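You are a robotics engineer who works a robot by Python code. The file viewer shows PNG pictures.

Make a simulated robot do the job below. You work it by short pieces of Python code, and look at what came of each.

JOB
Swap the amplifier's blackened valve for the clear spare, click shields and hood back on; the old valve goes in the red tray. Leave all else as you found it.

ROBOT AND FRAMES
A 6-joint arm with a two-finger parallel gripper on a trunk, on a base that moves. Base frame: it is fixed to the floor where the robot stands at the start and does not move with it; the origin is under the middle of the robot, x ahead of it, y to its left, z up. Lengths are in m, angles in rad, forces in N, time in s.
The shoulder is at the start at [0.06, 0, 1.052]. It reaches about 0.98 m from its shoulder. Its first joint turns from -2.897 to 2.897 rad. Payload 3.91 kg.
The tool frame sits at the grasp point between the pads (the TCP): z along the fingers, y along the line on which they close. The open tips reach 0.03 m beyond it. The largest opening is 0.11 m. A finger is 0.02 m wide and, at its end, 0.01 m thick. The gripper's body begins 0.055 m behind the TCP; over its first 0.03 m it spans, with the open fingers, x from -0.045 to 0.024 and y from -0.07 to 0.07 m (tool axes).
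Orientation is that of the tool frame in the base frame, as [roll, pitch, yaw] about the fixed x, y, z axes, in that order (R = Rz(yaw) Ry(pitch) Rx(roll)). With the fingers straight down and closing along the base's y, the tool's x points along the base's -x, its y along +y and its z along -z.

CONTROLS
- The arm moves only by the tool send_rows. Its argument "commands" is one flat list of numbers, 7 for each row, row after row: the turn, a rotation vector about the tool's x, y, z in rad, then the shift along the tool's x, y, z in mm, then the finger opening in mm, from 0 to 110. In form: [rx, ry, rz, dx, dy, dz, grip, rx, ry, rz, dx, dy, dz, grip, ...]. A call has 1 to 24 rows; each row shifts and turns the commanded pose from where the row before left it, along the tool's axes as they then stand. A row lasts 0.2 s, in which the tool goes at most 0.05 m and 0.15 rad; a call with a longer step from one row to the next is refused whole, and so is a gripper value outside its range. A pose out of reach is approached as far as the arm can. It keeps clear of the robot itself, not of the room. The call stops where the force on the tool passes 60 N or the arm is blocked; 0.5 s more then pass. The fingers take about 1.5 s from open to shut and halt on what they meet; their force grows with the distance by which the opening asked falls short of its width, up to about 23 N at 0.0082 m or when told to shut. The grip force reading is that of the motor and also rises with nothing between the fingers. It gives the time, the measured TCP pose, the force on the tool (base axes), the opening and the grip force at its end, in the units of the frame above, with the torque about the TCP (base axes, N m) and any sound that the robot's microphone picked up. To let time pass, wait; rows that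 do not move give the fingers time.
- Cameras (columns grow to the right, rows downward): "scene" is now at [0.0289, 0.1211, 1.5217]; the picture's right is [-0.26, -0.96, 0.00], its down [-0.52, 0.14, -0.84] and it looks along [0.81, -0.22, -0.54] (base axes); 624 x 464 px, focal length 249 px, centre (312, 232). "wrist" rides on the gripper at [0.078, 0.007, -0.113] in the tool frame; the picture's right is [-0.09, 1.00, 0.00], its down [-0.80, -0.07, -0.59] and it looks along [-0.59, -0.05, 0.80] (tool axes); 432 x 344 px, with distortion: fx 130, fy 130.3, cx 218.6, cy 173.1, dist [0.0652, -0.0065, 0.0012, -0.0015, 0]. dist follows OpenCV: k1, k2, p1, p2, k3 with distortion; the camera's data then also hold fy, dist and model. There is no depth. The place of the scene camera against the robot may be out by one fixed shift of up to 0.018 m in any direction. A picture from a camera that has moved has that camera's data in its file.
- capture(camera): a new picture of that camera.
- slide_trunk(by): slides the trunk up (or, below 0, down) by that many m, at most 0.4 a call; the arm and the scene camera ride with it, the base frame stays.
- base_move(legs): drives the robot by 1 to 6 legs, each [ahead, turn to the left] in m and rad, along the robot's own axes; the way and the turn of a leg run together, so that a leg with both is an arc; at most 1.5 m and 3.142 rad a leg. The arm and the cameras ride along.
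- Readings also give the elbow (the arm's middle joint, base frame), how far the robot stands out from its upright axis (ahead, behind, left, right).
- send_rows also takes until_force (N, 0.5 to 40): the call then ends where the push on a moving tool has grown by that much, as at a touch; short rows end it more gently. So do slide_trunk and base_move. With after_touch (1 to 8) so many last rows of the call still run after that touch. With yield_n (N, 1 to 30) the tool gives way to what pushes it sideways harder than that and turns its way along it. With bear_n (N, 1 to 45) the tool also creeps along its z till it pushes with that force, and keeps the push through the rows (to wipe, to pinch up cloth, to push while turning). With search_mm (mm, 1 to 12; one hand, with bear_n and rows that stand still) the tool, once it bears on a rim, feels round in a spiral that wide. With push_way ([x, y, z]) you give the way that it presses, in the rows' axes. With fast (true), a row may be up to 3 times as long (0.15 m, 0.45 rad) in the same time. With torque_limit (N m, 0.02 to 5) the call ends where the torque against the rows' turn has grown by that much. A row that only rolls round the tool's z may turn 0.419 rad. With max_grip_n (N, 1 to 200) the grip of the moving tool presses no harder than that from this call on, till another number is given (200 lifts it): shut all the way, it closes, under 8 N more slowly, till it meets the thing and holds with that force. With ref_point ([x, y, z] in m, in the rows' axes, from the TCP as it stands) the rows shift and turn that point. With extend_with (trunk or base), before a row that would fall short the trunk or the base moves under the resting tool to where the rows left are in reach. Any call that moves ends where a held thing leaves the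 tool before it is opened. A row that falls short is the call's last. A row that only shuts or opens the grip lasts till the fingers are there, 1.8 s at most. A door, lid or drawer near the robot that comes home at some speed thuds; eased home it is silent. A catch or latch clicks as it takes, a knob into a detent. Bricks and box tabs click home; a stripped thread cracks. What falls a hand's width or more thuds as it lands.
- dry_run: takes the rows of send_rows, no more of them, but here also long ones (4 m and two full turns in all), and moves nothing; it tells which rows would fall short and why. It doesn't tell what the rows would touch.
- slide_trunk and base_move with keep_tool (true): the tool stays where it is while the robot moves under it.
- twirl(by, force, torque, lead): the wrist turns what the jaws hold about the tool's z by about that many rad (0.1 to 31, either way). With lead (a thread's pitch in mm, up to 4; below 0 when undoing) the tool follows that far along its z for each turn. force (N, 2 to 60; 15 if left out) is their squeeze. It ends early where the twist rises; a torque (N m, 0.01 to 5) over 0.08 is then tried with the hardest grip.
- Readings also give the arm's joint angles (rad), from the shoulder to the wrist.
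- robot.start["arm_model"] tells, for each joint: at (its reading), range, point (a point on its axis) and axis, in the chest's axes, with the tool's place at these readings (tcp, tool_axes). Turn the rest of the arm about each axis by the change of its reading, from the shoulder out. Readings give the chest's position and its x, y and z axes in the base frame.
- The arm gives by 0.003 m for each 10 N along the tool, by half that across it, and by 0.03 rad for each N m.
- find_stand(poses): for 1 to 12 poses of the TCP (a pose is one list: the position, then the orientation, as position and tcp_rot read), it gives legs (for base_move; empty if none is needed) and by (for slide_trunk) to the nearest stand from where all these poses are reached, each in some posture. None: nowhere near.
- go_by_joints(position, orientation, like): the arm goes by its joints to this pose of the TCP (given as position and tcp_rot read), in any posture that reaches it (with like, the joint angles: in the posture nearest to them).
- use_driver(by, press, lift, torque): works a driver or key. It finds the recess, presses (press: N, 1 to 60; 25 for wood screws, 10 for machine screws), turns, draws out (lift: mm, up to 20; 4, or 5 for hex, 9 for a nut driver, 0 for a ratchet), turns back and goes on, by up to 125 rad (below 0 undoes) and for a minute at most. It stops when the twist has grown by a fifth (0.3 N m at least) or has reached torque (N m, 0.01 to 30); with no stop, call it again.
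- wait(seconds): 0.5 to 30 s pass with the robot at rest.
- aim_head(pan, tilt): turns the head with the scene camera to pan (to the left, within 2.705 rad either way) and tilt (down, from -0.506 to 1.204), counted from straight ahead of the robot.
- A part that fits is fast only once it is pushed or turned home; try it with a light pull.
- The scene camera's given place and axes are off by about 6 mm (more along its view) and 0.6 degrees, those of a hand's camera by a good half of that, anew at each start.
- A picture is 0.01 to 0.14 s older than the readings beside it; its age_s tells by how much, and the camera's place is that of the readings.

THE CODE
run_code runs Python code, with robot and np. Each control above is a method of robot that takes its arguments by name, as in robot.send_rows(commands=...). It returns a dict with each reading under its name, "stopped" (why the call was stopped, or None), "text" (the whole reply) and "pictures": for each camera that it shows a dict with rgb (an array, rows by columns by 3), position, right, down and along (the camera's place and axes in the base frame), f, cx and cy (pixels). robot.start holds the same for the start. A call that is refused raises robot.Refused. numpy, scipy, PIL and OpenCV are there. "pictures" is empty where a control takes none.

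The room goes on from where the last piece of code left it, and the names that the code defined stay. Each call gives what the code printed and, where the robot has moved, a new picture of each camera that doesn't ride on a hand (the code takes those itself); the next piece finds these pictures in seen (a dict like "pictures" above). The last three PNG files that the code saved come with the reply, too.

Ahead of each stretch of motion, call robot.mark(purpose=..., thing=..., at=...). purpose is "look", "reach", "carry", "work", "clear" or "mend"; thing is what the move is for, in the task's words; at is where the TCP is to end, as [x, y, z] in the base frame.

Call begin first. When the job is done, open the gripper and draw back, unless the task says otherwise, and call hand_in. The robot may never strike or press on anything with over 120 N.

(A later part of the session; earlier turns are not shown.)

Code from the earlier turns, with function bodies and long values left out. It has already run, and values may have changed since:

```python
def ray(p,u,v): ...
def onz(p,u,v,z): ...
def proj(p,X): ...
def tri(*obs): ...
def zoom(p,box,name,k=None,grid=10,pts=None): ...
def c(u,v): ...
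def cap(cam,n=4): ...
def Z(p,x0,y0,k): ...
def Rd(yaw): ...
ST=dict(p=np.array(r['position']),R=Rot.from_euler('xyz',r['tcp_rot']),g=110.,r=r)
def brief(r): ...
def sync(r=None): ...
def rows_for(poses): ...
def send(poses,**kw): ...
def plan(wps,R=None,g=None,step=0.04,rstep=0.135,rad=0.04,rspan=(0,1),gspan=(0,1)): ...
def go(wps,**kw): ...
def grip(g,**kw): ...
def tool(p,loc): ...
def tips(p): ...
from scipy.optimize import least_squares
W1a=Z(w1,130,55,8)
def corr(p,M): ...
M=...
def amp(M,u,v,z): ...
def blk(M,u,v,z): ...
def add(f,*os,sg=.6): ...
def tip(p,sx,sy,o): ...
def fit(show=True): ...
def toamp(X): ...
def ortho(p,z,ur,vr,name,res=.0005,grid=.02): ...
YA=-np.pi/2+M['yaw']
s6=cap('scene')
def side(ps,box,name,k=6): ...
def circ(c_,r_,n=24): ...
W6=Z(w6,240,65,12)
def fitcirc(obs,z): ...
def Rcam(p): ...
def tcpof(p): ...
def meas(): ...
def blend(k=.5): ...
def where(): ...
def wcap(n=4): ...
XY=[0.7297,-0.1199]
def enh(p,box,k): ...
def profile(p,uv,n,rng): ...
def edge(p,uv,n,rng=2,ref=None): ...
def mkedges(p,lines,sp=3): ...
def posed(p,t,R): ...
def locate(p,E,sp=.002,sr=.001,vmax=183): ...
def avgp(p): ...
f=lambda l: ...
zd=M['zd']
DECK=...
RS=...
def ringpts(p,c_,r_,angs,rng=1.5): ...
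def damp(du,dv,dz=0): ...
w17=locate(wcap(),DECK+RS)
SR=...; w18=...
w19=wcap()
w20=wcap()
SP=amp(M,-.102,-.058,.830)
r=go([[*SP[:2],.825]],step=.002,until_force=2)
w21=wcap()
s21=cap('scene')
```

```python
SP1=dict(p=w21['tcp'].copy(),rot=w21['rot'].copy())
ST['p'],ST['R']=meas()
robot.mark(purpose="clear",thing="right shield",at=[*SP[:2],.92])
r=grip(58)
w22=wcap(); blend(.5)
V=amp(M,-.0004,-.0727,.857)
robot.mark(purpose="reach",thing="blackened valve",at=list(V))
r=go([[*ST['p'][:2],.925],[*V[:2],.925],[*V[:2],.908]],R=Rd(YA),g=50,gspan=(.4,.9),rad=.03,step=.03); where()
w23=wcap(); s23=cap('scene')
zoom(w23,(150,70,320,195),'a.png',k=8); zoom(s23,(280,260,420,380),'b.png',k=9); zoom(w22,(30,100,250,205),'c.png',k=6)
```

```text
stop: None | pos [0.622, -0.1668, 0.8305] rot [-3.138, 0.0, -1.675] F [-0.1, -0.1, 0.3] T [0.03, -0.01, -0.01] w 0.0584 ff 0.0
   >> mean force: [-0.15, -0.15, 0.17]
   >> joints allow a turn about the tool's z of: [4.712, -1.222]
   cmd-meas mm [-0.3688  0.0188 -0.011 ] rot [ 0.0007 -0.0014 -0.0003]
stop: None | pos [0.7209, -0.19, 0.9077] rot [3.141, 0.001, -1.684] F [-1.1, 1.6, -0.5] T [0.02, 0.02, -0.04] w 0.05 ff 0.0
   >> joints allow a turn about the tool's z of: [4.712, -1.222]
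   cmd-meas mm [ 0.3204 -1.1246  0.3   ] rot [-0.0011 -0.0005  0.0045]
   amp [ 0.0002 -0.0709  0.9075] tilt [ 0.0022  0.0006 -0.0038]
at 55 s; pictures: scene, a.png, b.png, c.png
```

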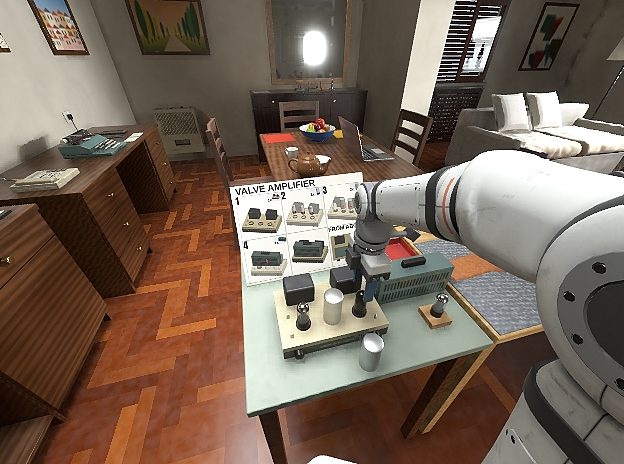

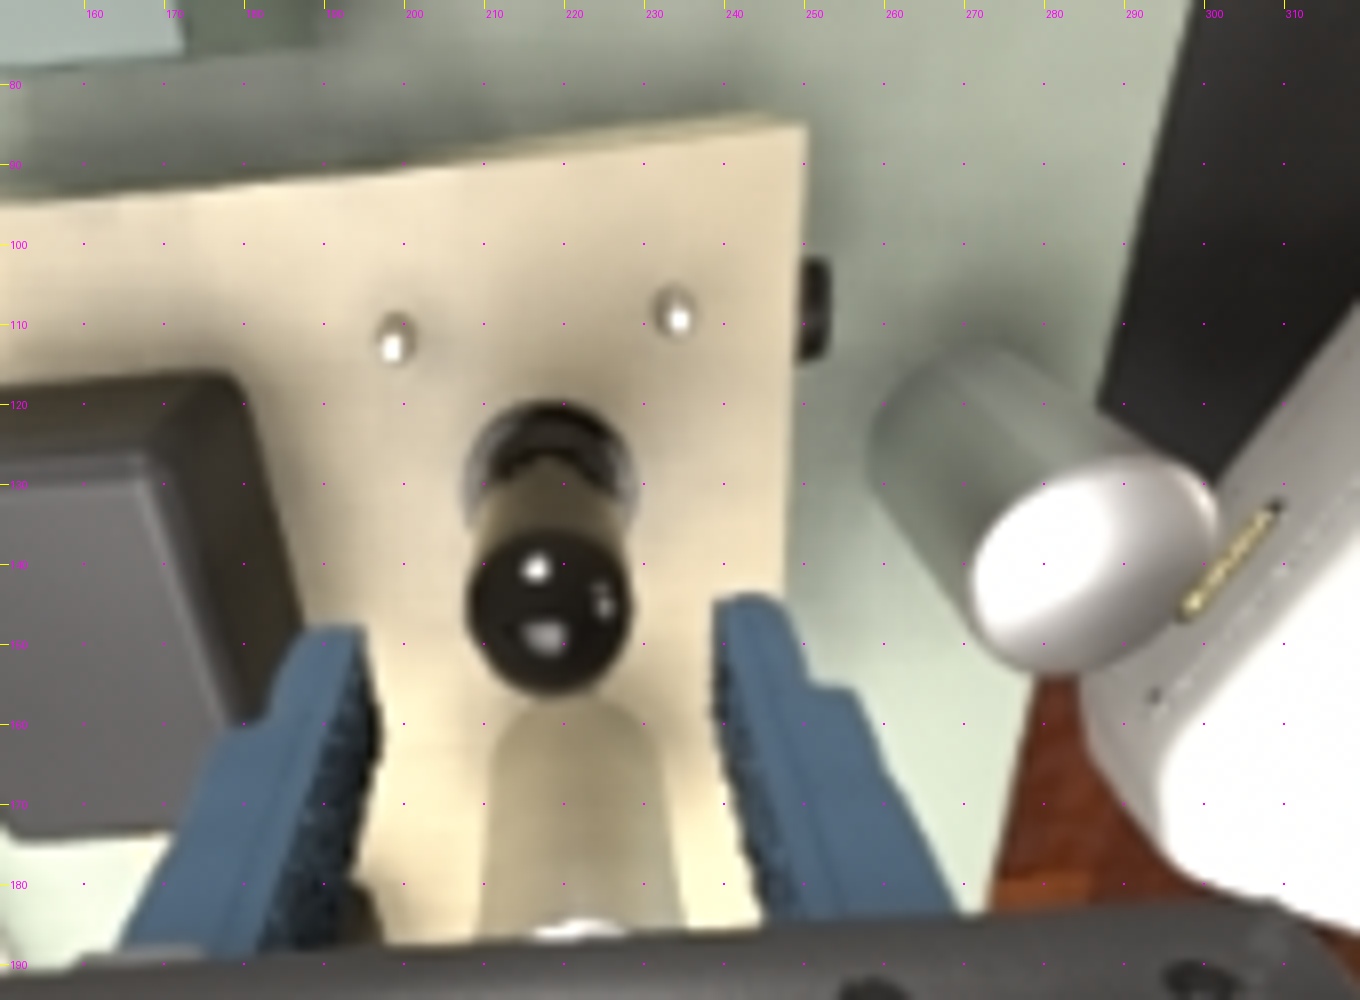

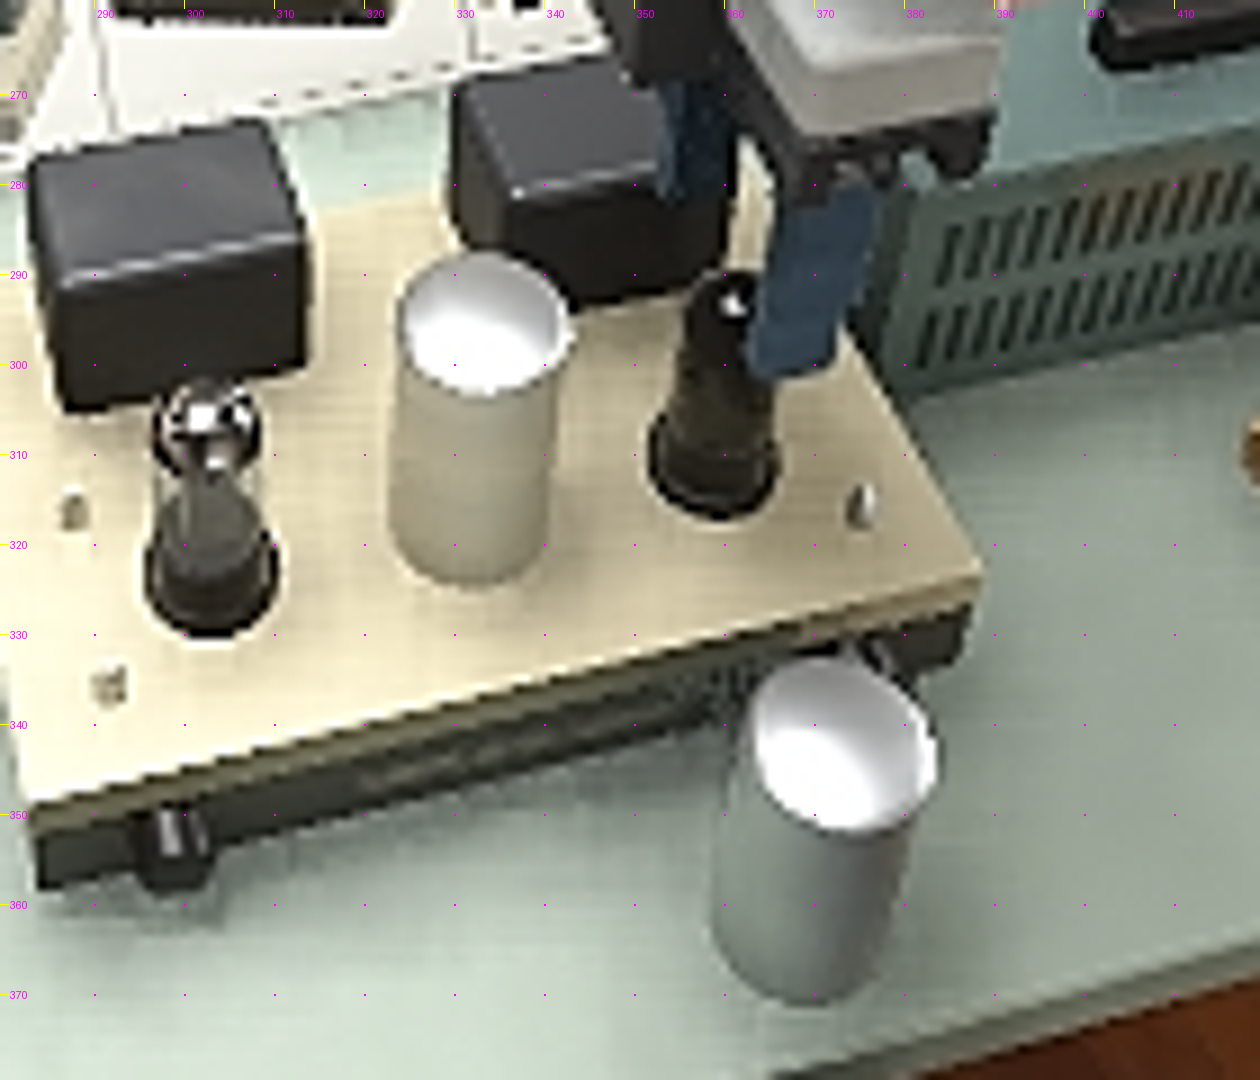

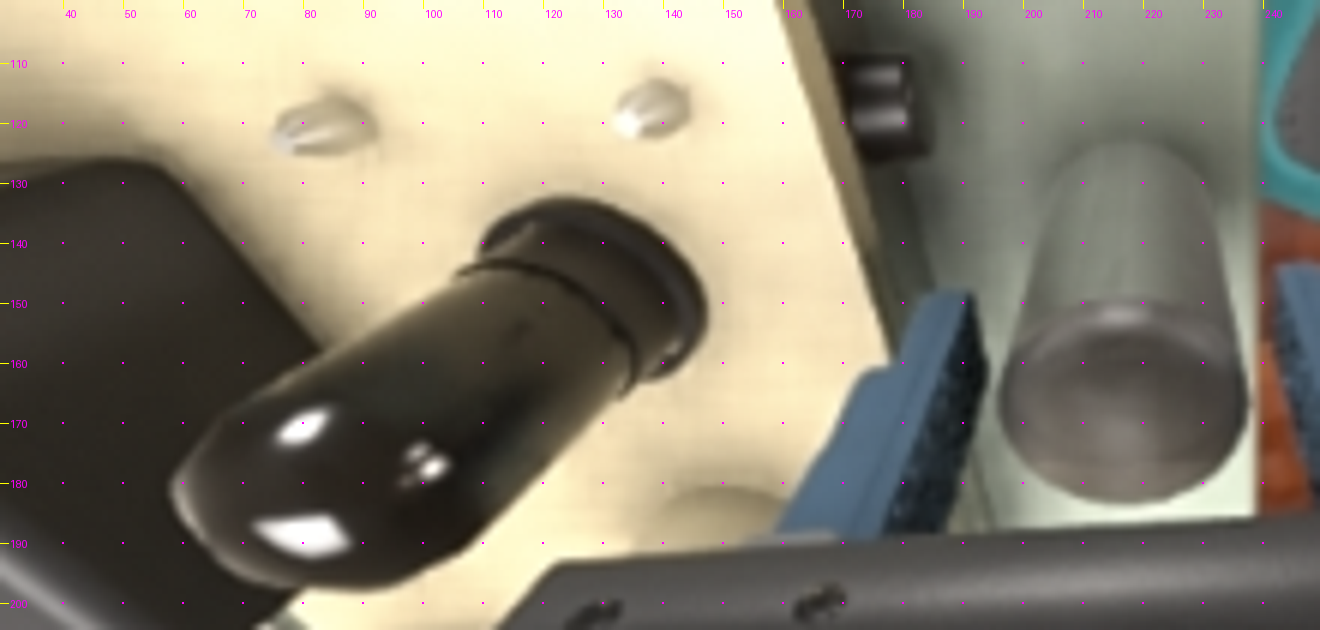

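```python
f=lambda l:[(130+u/7-.5,60+v/7-.5) for u,v in l]
DECK2=mkedges(w18,[(zd,f([(873,220),(866,315)])),(zd,f([(859,440),(850,570)])),(zd,f([(130,268),(300,259),(480,246)])),(zd,f([(80,451),(285,439)])),(zd,f([(325,470),(365,600)]))],sp=2)
L={}
for n,p in dict(w18=w18,w19=w19,w20=w20,w23=w23).items():
    q=L[n]=locate(p,DECK2,sp=.0005); print(n,toamp(q['tcp']),'bottom',toamp(tool(q,[0,0,.081])))
W23=Z(L['w23'],150,70,8);W22=Z(w22,30,100,6)
X,e=tri(W23(550,612),W22(330,480));print(toamp(X),e)
o=ringpts(L['w23'],(0,-.0727,.7995),.0185,np.linspace(-np.pi,0,25)); print(fitcirc(o,.7995))
def sphere(obs,c0,r0):
    rs=[ray(corr(p,M),u,v) for p,u,v in obs]
    o=least_squares(lambda x:[np.linalg.norm(np.cross(x[:3]-o_,d))-x[3] for o_,d in rs],[*c0,r0]); return toamp(o.x),o.x[3],np.abs(o.fun).max()
print(sphere([W23(466,610),W23(634,606),W23(552,698),W23(490,670),W23(612,668),W22(169,490),W22(235,410),W22(230,570),W22(350,592)],X,.015))
```

```text
located n 66 rms px 0.00 d mm [0. 0. 0.] sd [0.1181 0.1054 0.223 ]
w18 [ 0.0004 -0.0731  0.8796] bottom [ 0.0003 -0.0728  0.7986]
   located n 66 rms px 0.12 d mm [ 0.2181 -0.1849 -0.3473] sd [0.1224 0.112  0.2472]
w19 [-0.0002 -0.0729  0.8805] bottom [ 0.0001 -0.0727  0.7995]
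   located n 66 rms px 0.14 d mm [-0.4182  0.0193  0.4981] sd [0.1392 0.1233 0.2946]
w20 [ 0.0008 -0.0725  0.894 ] bottom [ 0.0012 -0.0723  0.813 ]
   located n 66 rms px 0.12 d mm [ 0.5726 -0.6377  0.4515] sd [0.16   0.1383 0.3232]
w23 [ 0.0009 -0.0715  0.9079] bottom [ 0.0008 -0.0713  0.8269]
[ 0.0003 -0.0772  0.8612] [np.float64(0.0012913172673976602), np.float64(0.0012913172673975292)]
(array([ 0.0004, -0.0723,  0.0186]), np.float64(0.0004760451820523884))
(array([ 0.0001, -0.074 ,  0.8582]), np.float64(0.01441854743994007), np.float64(0.0008064852729191292))
at 55 s; pictures: none, as the robot has not moved
```

```python
ST['p']=ST['p']+.6*(L['w23']['tcp']-ST['p'])
V=amp(M,-.0001,-.0726,.860)
r=go([V],R=Rd(YA),step=.02); where()
w24=locate(wcap(),DECK2,sp=.0005); print(toamp(w24['tcp']))
r=grip(0); where()
w25=locate(wcap(),DECK2,sp=.0005); print(toamp(w25['tcp']),toamp(tool(w25,[0,0,.06])))
robot.mark(purpose="work",thing="blackened valve",at=list(V+[0,0,.024]))
r=go([ST['p']+[0,0,.024]],step=.003); where()
w26=locate(wcap(),DECK2,sp=.0005); print(toamp(w26['tcp'])); s26=cap('scene')
side([w24,w25,w26],(185,105,250,195),'a.png',7); zoom(s26,(320,270,400,340),'b.png',k=12)
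```

```text
stop: None | pos [0.7204, -0.1905, 0.8582] rot [-3.141, 0.001, -1.684] F [-0.7, 0.4, -0.4] T [-0.01, 0.0, -0.01] w 0.05 ff 0.1
   >> joints allow a turn about the tool's z of: [4.712, -1.222]
   cmd-meas mm [ 1.1295 -0.5578  1.8   ] rot [-0.0009  0.0007  0.0045]
   amp [-0.001  -0.0718  0.8588] tilt [ 0.0018 -0.0014 -0.0028]
   located n 66 rms px 0.14 d mm [ 0.03   -0.5462  0.0477] sd [0.1091 0.0995 0.22  ]
[-0.0009 -0.0724  0.8588]
stop: None | pos [0.7207, -0.1906, 0.8582] rot [-3.141, 0.001, -1.684] F [0.7, -0.4, 0.8] T [-0.04, -0.04, -0.03] w 0.028 ff 23.3
   >> mean force: [0.66, -0.18, 0.22]
   >> joints allow a turn about the tool's z of: [4.712, -1.222]
   cmd-meas mm [ 0.8295 -0.4578  1.8   ] rot [-0.0009  0.0007  0.0045]
   amp [-0.0007 -0.0718  0.8588] tilt [ 0.0017 -0.0017 -0.0028]
   located n 66 rms px 0.14 d mm [ 0.0236 -0.4939  0.1003] sd [0.1092 0.1007 0.2177]
[-0.0006 -0.0723  0.8589] [-0.0005 -0.0722  0.7989]
stop: None | pos [0.7198, -0.1909, 0.8844] rot [-3.141, 0.001, -1.684] F [0.3, 0.1, 0.0] T [-0.05, -0.01, 0.01] w 0.028 ff 23.1
   >> joints allow a turn about the tool's z of: [4.712, -1.222]
   >> heard: pop
   cmd-meas mm [ 1.7295 -0.1578 -0.4   ] rot [-0.0009  0.0007  0.0045]
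   amp [-0.0014 -0.0728  0.8843] tilt [ 0.001  -0.0014 -0.0029]
   located n 66 rms px 0.14 d mm [ 0.5939  0.5132 -0.3179] sd [0.1327 0.1171 0.2637]
[-0.0009 -0.0722  0.8839]
at 59 s; pictures: scene, a.png, b.png
```

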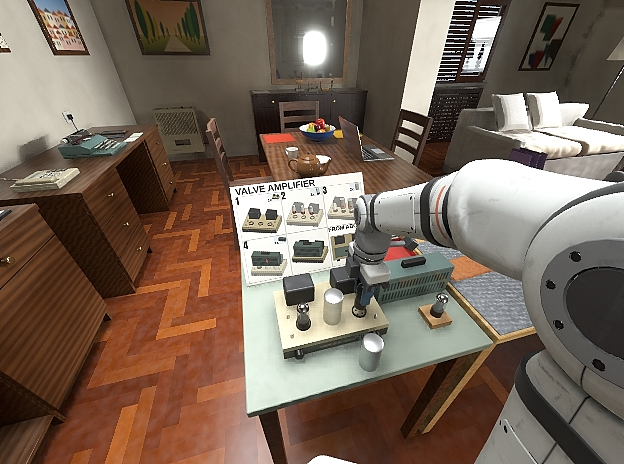

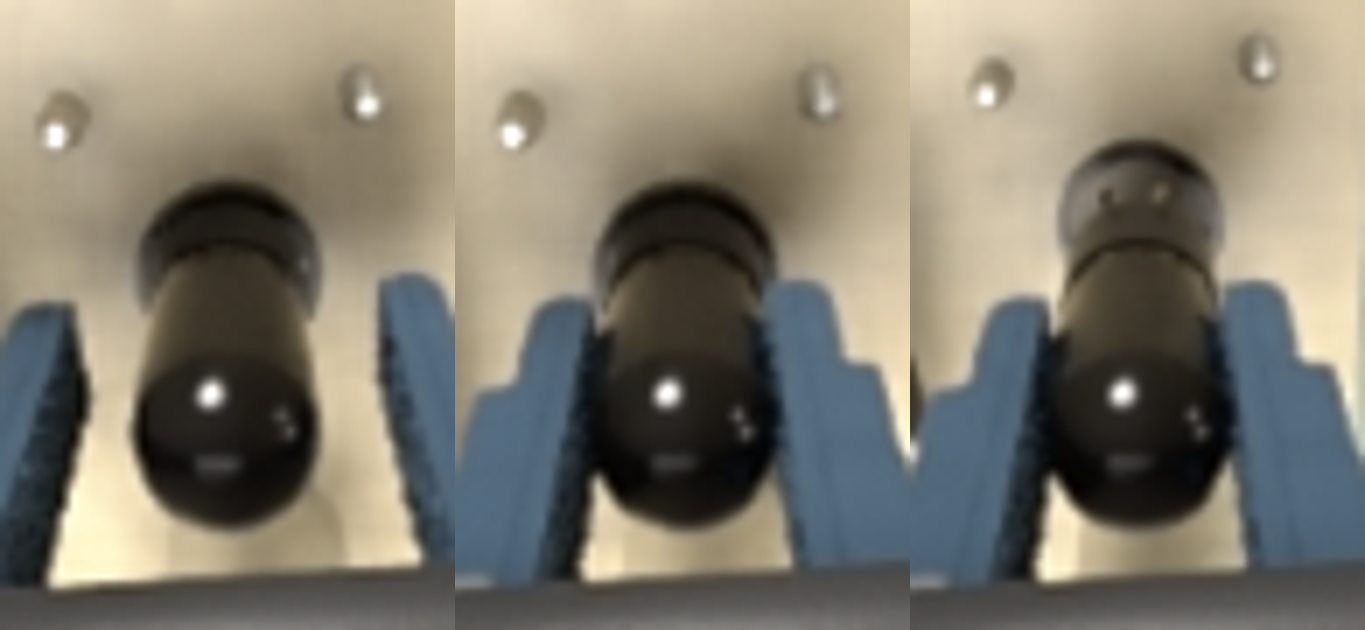

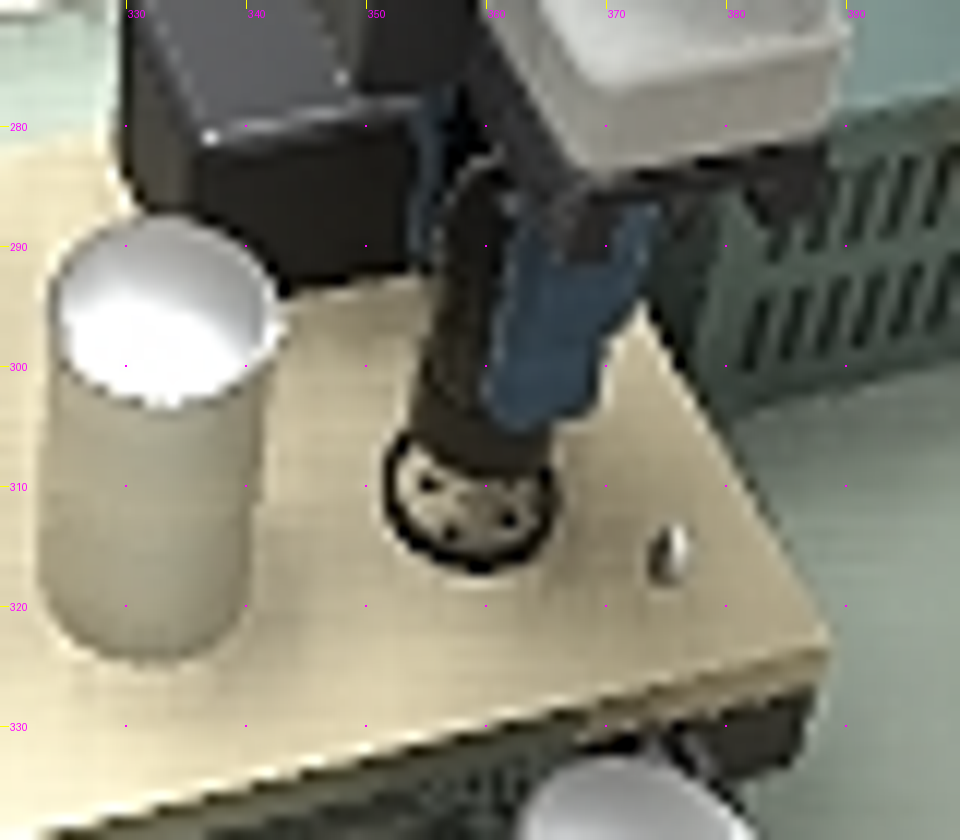

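```python
TR=amp(M,.207,-.305,.812)
robot.mark(purpose="carry",thing="old valve",at=list(TR))
blend(.3)
pl=plan([[*V[:2],.975],[*TR[:2],.965],[*TR[:2],.83]],R=Rd(YA),rad=.05,step=.04)
d=robot.dry_run(commands=rows_for(pl))['text']; print(d)
if d.startswith('every'):
    r=send(pl); where()
    w27=wcap(); s27=cap('scene')
    zoom(w27,(130,60,310,195),'a.png',k=7); zoom(s27,(330,215,460,335),'b.png',k=9)
```

```text
every row is in reach
stop: None | pos [0.9017, -0.4451, 0.8288] rot [3.137, -0.003, -1.683] F [0.0, 0.2, -0.8] T [-0.03, 0.0, 0.0] w 0.028 ff 23.1
   >> joints allow a turn about the tool's z of: [4.887, -0.873]
   cmd-meas mm [0.447  0.5122 1.2   ] rot [ 0.0025 -0.0049  0.0035]
   amp [ 0.2064 -0.3057  0.8283] tilt [-0.0017  0.0044 -0.0039]
at 63 s; pictures: scene, a.png, b.png
```

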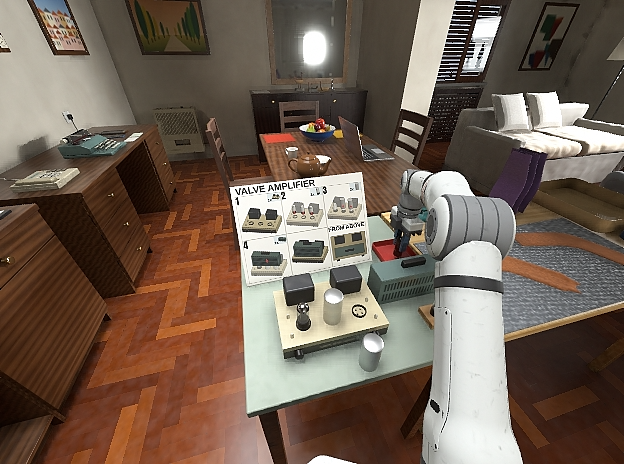

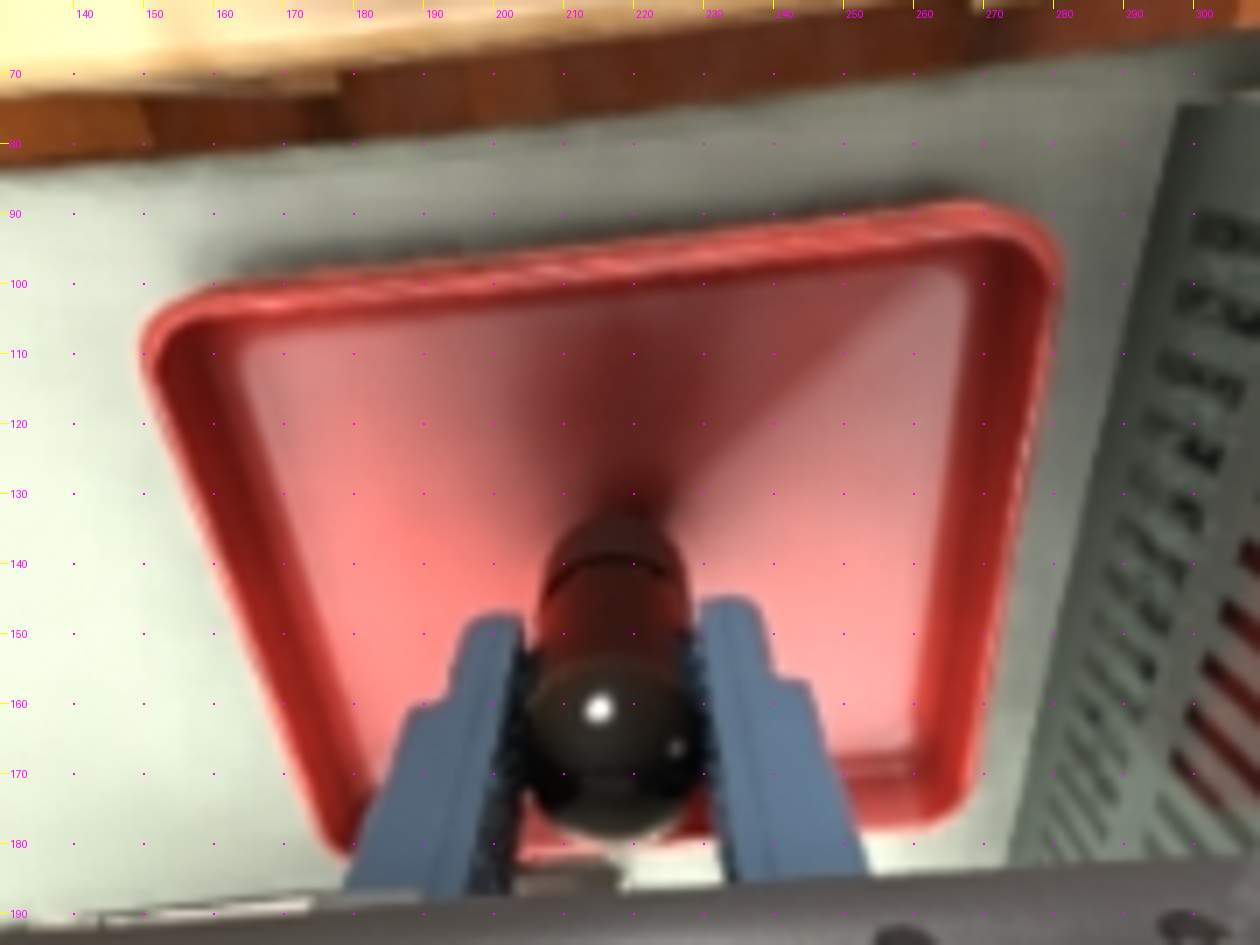

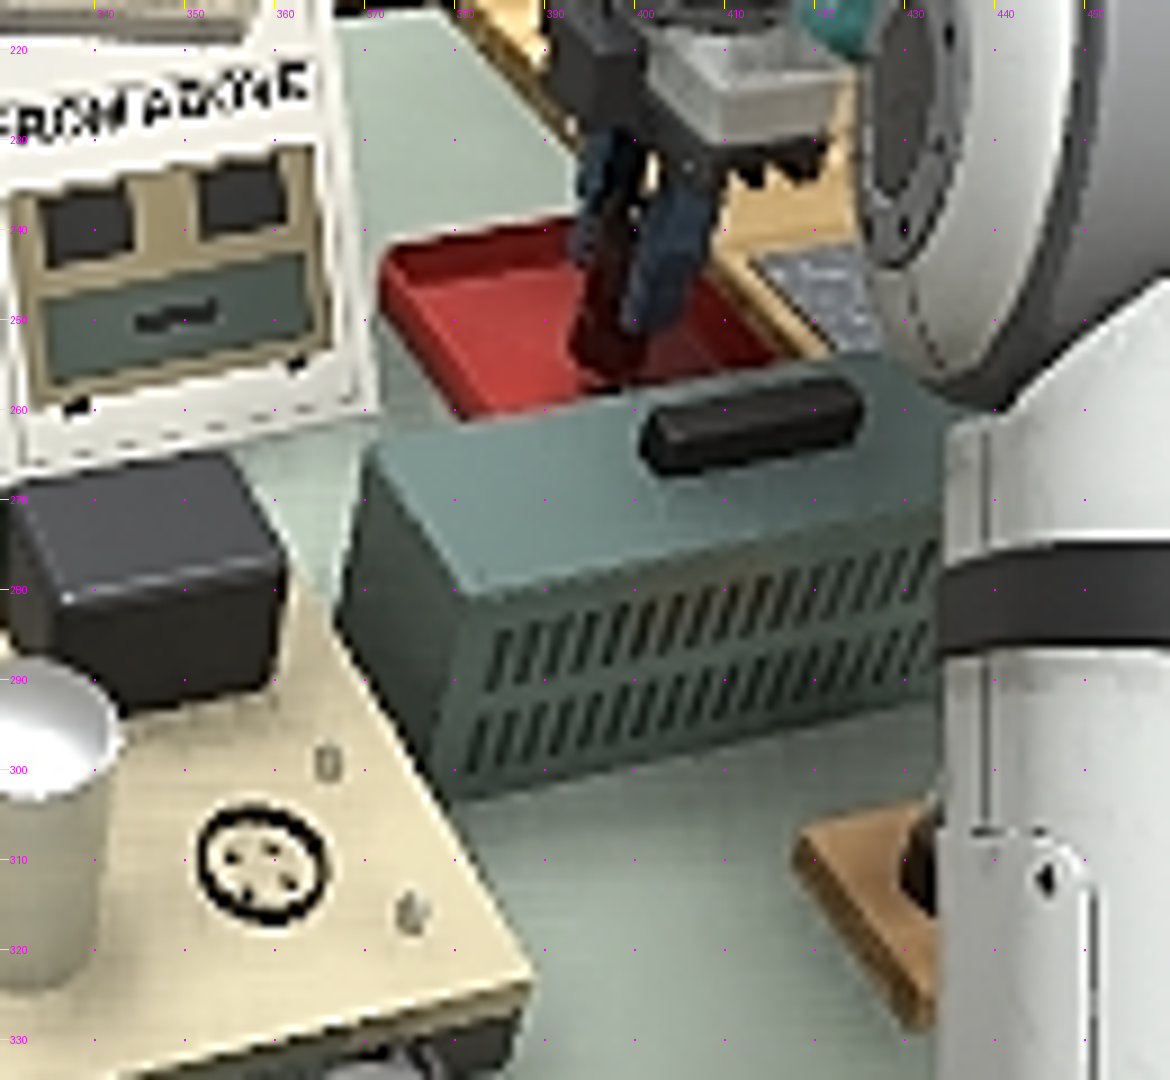

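```python
blend(.5)
r=go([[*ST['p'][:2],.803]],step=.002,until_force=2); where()
w28=wcap()
side([w27,w28],(185,105,250,195),'a.png',8)
ortho(s27,.797,(-.035,.035),(-.115,-.035),'b.png',res=.0001,grid=.01)
```

```text
stop: stopped in row 6: the force on the tool changed by as much as was asked; the commanded pose now lies on the row's line, as far along as the tool got | pos [0.9029, -0.4439, 0.8253] rot [3.139, -0.003, -1.683] F [0.2, 0.1, 1.5] T [0.03, -0.05, -0.03] w 0.028 ff 23.3
   >> joints allow a turn about the tool's z of: [4.887, -0.873]
   >> stopped in row 6: the force on the tool changed by as much as was asked; the commanded pose now lies on the row's line, as far along as the tool got
   cmd-meas mm [0. 0. 0.] rot [0. 0. 0.]
   amp [ 0.2073 -0.3046  0.8246] tilt [-0.0022  0.0024 -0.0034]
at 65 s; pictures: scene, a.png, b.png
```

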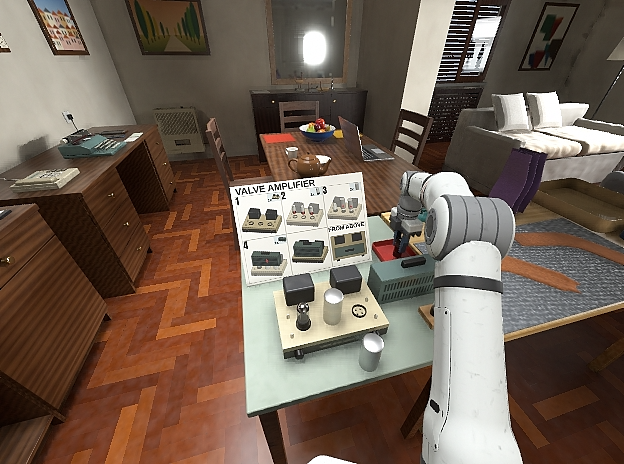

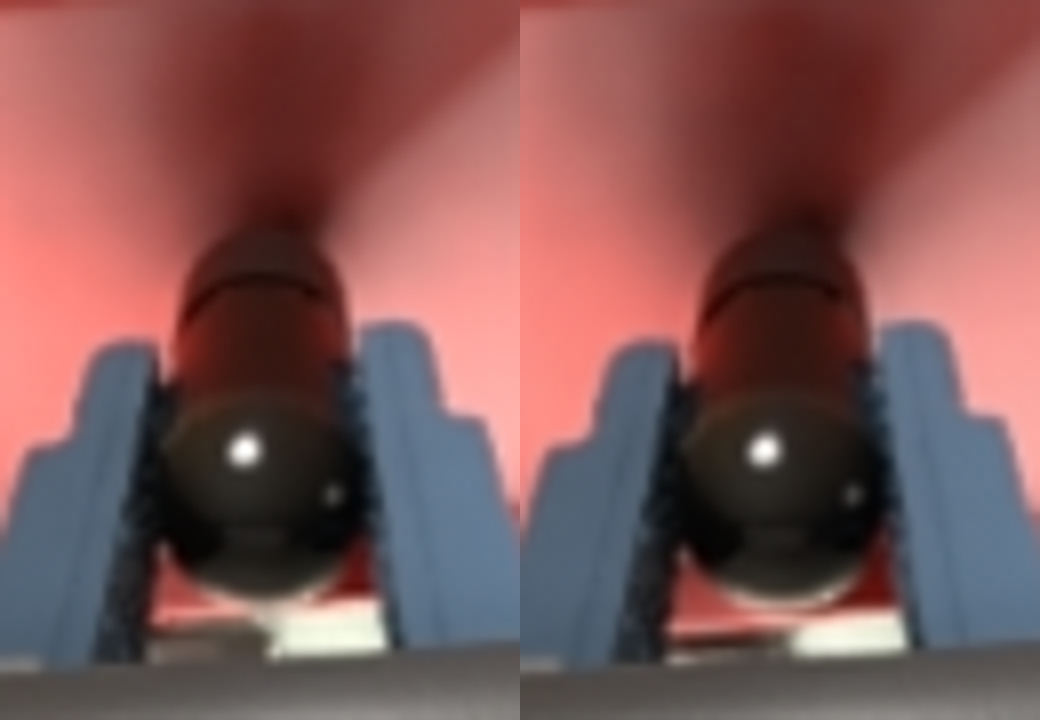

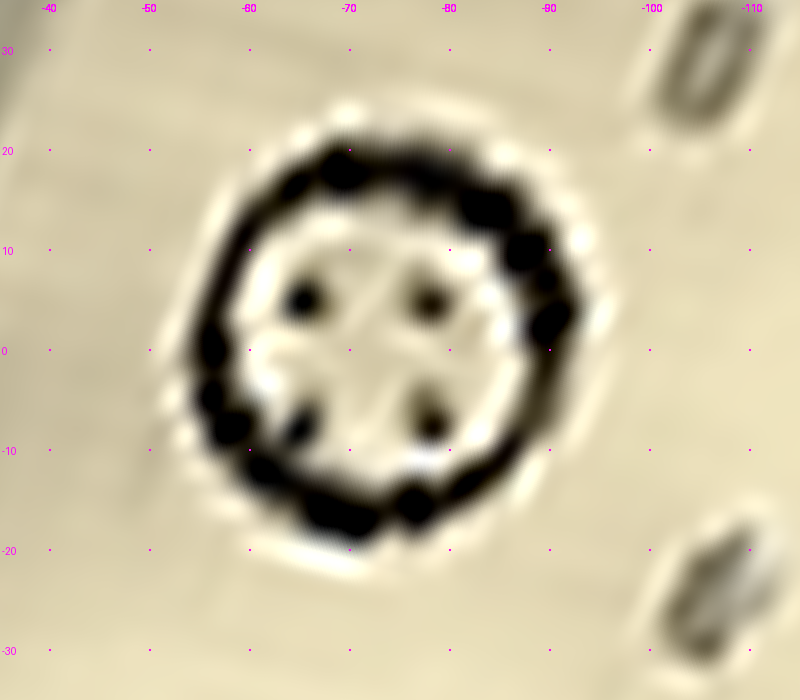

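```python
ST['p'],ST['R']=meas()
robot.mark(purpose="clear",thing="old valve",at=[*TR[:2],.93])
r=send([(ST['p'],ST['R'],g) for g in (29,33,40,50,50)])
w29=wcap(); blend(.5)
print(sphere([W6(578,660),W6(888,590),W6(700,759),W6(810,478),W6(820,700),W1a(382,305),W1a(447,388),W1a(400,358),W1a(402,258)],[.663,-.394,.825],.015), toamp([M['bx'],M['by'],0]))
NV=np.array([M['bx'],M['by'],.826])
robot.mark(purpose="reach",thing="clear spare valve",at=list(NV))
r=go([[*ST['p'][:2],.935],[*NV[:2],.935],[*NV[:2],.878]],R=Rd(YA),rad=.04,step=.04); where()
w30=wcap(); s30=cap('scene')
zoom(w30,(0,40,300,200),'a.png',k=4,grid=20); zoom(w30,(180,95,260,175),'b.png',k=12); zoom(s30,(350,215,480,345),'c.png',k=8)
```

```text
stop: None | pos [0.9025, -0.4438, 0.8251] rot [3.137, -0.003, -1.683] F [0.1, 0.7, 0.1] T [0.0, 0.0, 0.0] w 0.0502 ff 0.0
   >> mean force: [0.1, 0.12, 0.11]
   >> joints allow a turn about the tool's z of: [4.887, -0.873]
   cmd-meas mm [-0.0576 -0.4427 -0.4803] rot [ 0.0003 -0.0025  0.0001]
(array([-0.0372, -0.2803,  0.8249]), np.float64(0.01374745903329661), np.float64(0.0004998245902775762)) [-0.0362 -0.2805  0.    ]
stop: None | pos [0.6614, -0.3938, 0.8767] rot [3.137, -0.003, -1.683] F [-0.5, -0.8, -0.8] T [-0.01, 0.0, 0.0] w 0.0502 ff 0.0
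   >> joints allow a turn about the tool's z of: [5.061, -0.698]
   cmd-meas mm [1.6665 0.0444 1.3   ] rot [ 0.0025 -0.0049  0.0035]
   amp [-0.0365 -0.2815  0.877 ] tilt [-0.0023  0.0039 -0.0033]
at 69 s; pictures: scene, a.png, b.png, c.png
```

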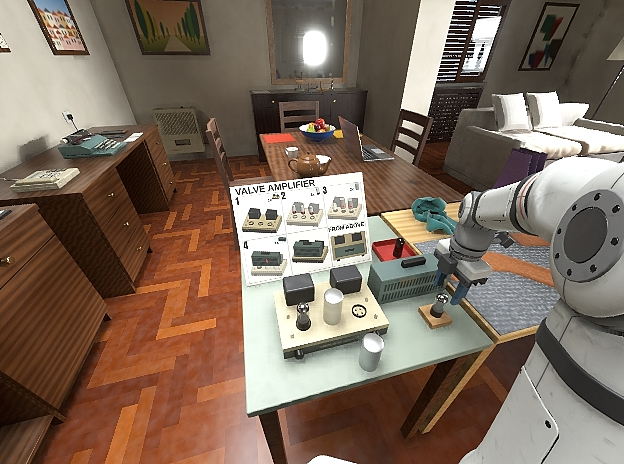

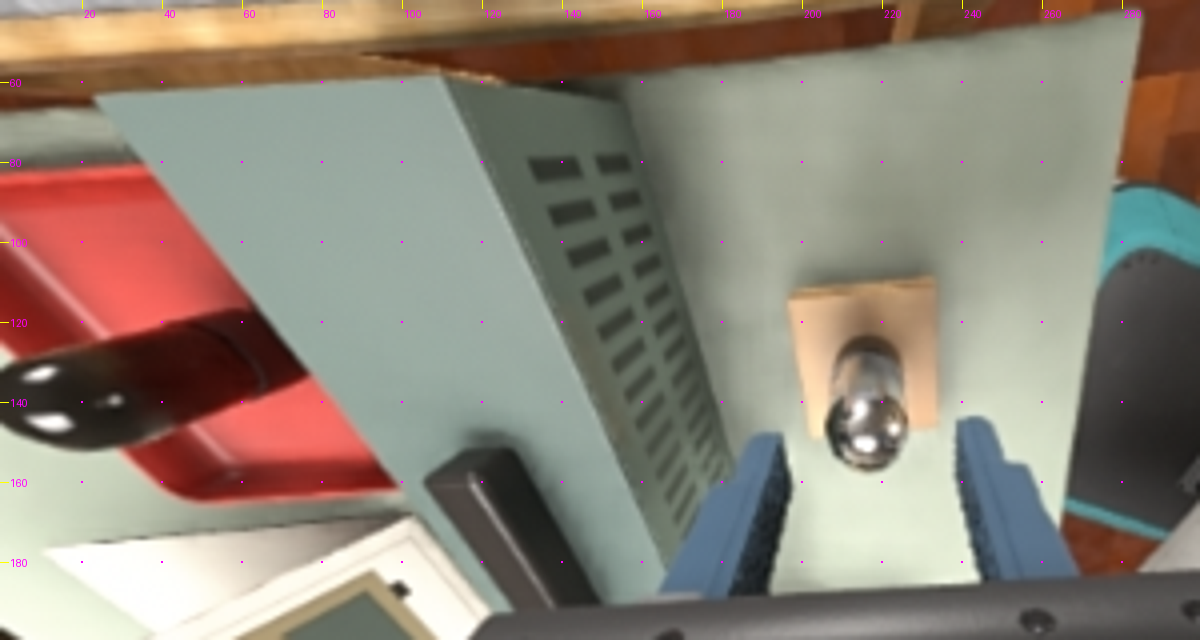

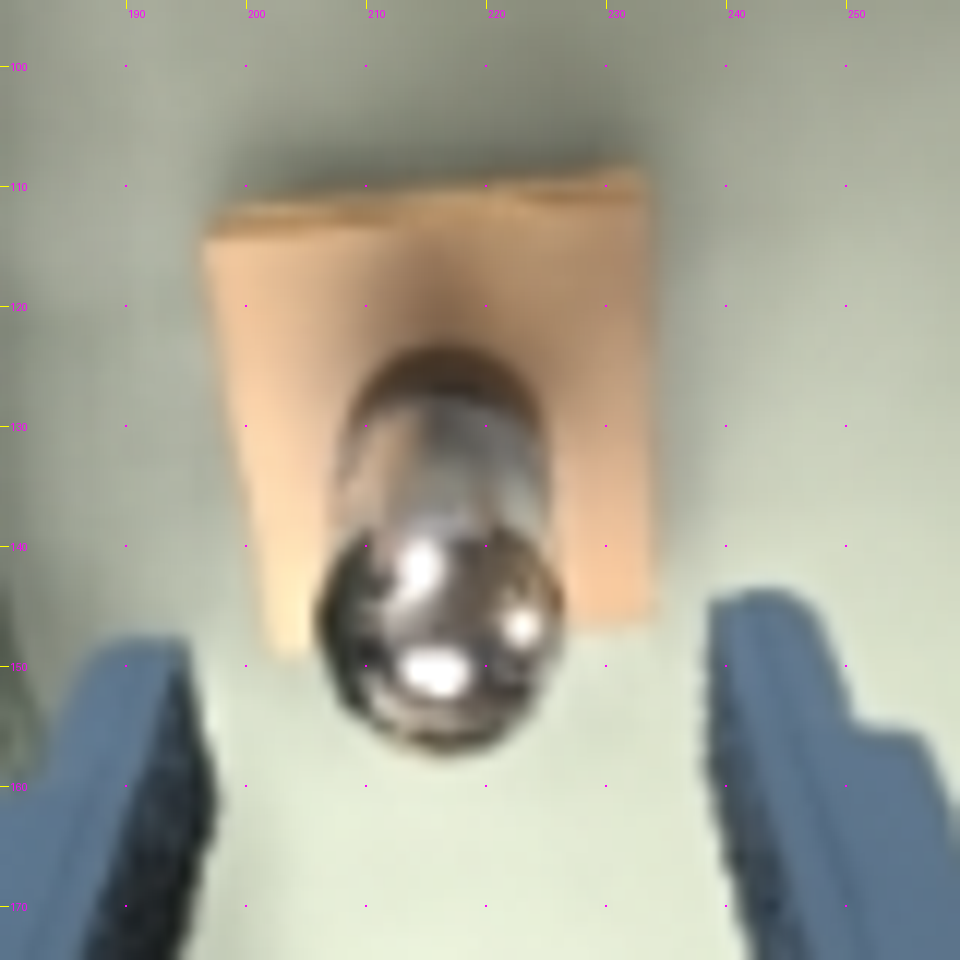

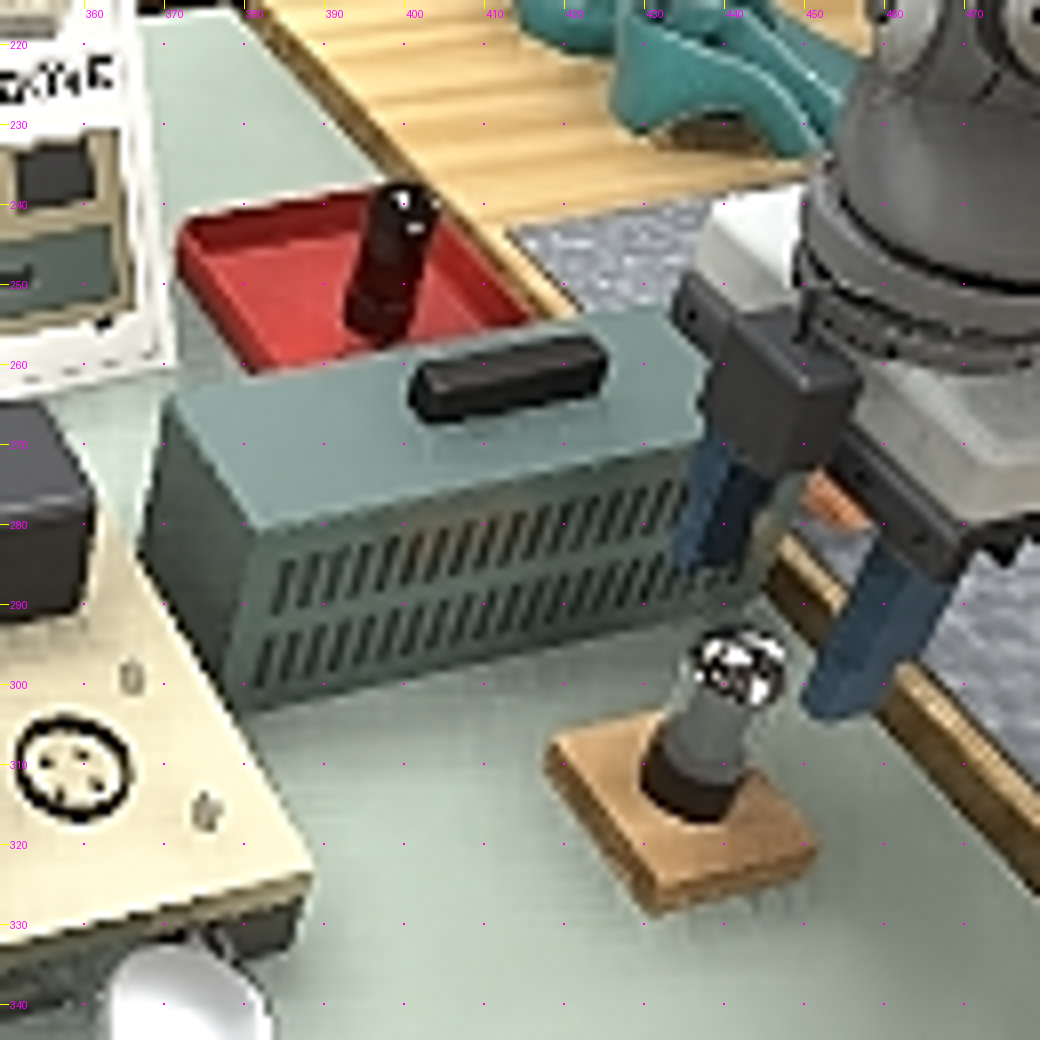

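```python
W30=Z(w30,180,95,12)
def cen(obs,z,R_=.0142):
    rs=[ray(corr(p,M),u,v) for p,u,v in obs]
    c0=np.mean([o_+d*(z-o_[2])/d[2] for o_,d in rs[:2]],0)
    o=least_squares(lambda x:[np.linalg.norm(np.cross([*x[:2],z]-o_,d))-x[2] for o_,d in rs],[*c0[:2],R_]); return toamp([*o.x[:2],z]),o.x[2]
a=cen([W23(466,610),W23(634,606),W23(552,698),W23(490,670),W23(612,668)],.858)
b=cen([W30(314,622),W30(566,615),W30(445,757),W30(350,712),W30(535,705)],.825)
print(a,b)
print(fitcirc(ringpts(w30,(-.036,-.2805,.7645),.015,np.linspace(-np.pi+.2,-.2,25)),.7645))
print([toamp(onz(corr(w30,M),*W30(u,v)[1:],.764)) for u,v in [(199,240),(657,196),(657,624),(272,662)]])
g=b[0]-a[0]+toamp(w25['tcp']); print(g)
NV=amp(M,*g)
blend(.5)
r=go([NV],R=Rd(YA),step=.02); where()
w31=wcap()
side([w24,w31],(185,105,250,195),'a.png',10)
```

```text
(array([ 0.0001, -0.0727,  0.858 ]), np.float64(0.014072098348701953)) (array([-0.0344, -0.2812,  0.825 ]), np.float64(0.014267205944657857))
(array([-0.0343, -0.2797,  0.0152]), np.float64(0.00043233271984463584))
[array([-0.0044, -0.3108,  0.764 ]), array([-0.0655, -0.3107,  0.764 ]), array([-0.0645, -0.2501,  0.764 ]), array([-0.0036, -0.2492,  0.764 ])]
[-0.0351 -0.2808  0.8259]
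stop: None | pos [0.6636, -0.3959, 0.8263] rot [3.14, 0.003, -1.678] F [0.7, 0.0, -0.2] T [0.01, 0.01, -0.02] w 0.0502 ff 0.0
   >> joints allow a turn about the tool's z of: [5.236, -0.698]
   cmd-meas mm [ 0.4863  1.6793 -0.4374] rot [-0.0032 -0.0013 -0.0015]
   amp [-0.0357 -0.282   0.826 ] tilt [0.0034 0.0004 0.0018]
at 70 s; pictures: scene, a.png
```

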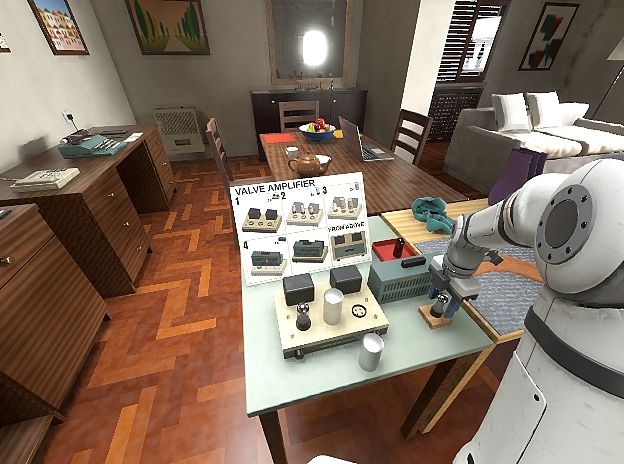

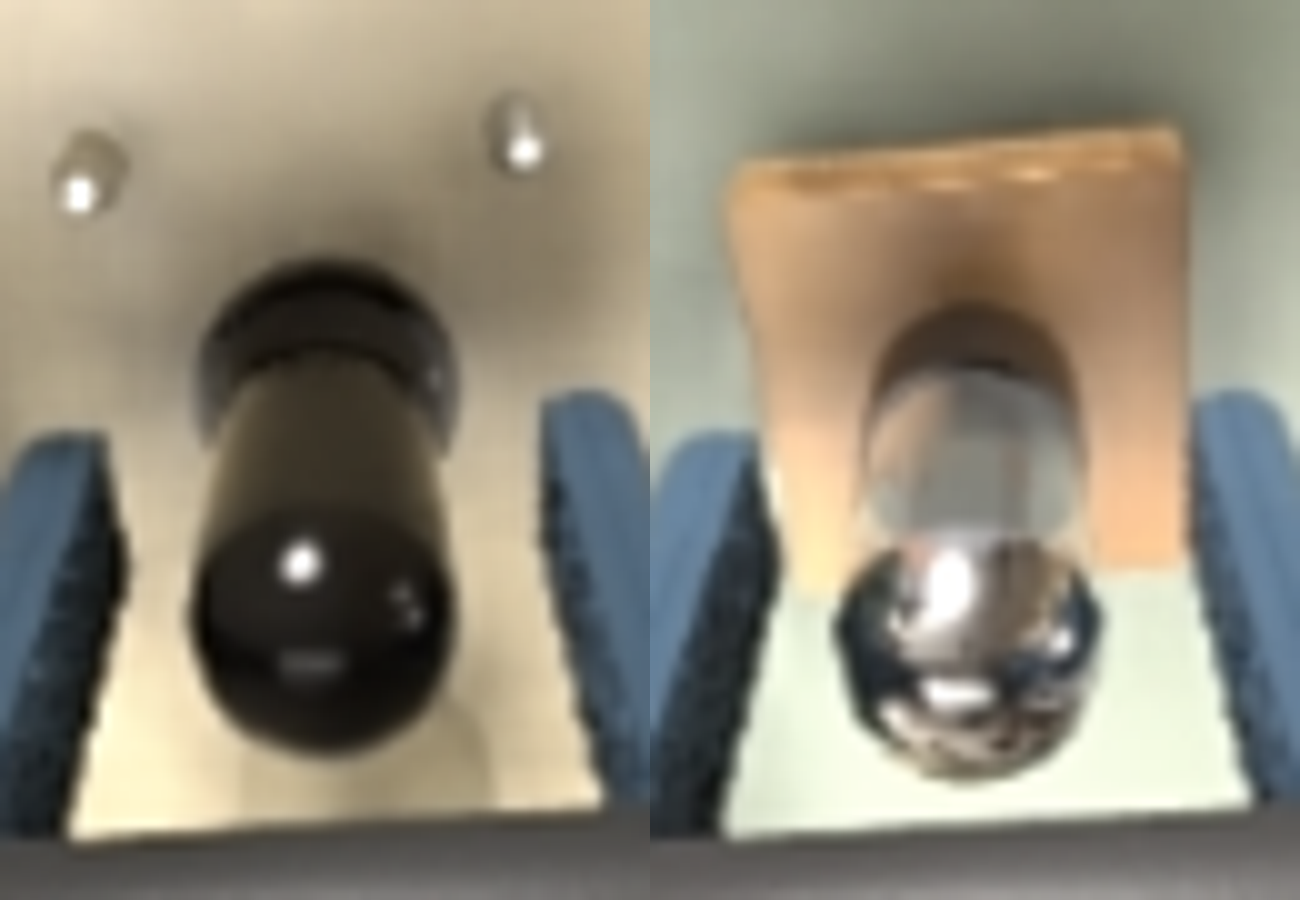

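```python
a=ST['p']+damp(.0004,.0019,0)
r=send([(a,ST['R'],38),(a,ST['R'],0)]); where()
w32=wcap()
robot.mark(purpose="work",thing="clear spare valve",at=list(NV+[0,0,.03]))
r=go([ST['p']+[0,0,.03]],step=.005); where()
w33=wcap(); s33=cap('scene')
side([w26,w32,w33],(185,105,250,195),'a.png',7); zoom(s33,(405,280,475,340),'b.png',k=16)
```

```text
stop: None | pos [0.6642, -0.3948, 0.8263] rot [3.14, 0.003, -1.678] F [0.0, 0.1, 0.5] T [0.0, -0.03, -0.02] w 0.028 ff 23.2
   >> joints allow a turn about the tool's z of: [5.061, -0.698]
   cmd-meas mm [ 0.4904  2.4246 -0.4374] rot [-0.0032 -0.0013 -0.0015]
   amp [-0.0349 -0.2804  0.8268] tilt [0.0039 0.0012 0.0013]
stop: None | pos [0.6647, -0.3945, 0.8575] rot [3.139, 0.004, -1.678] F [0.0, 0.4, -0.8] T [-0.03, -0.02, -0.02] w 0.028 ff 22.5
   >> joints allow a turn about the tool's z of: [5.061, -0.698]
   cmd-meas mm [-0.0096  2.1246 -1.6374] rot [-0.0043 -0.0021 -0.0015]
   amp [-0.0348 -0.2808  0.8566] tilt [0.0046 0.0019 0.0028]
at 73 s; pictures: scene, a.png, b.png
```

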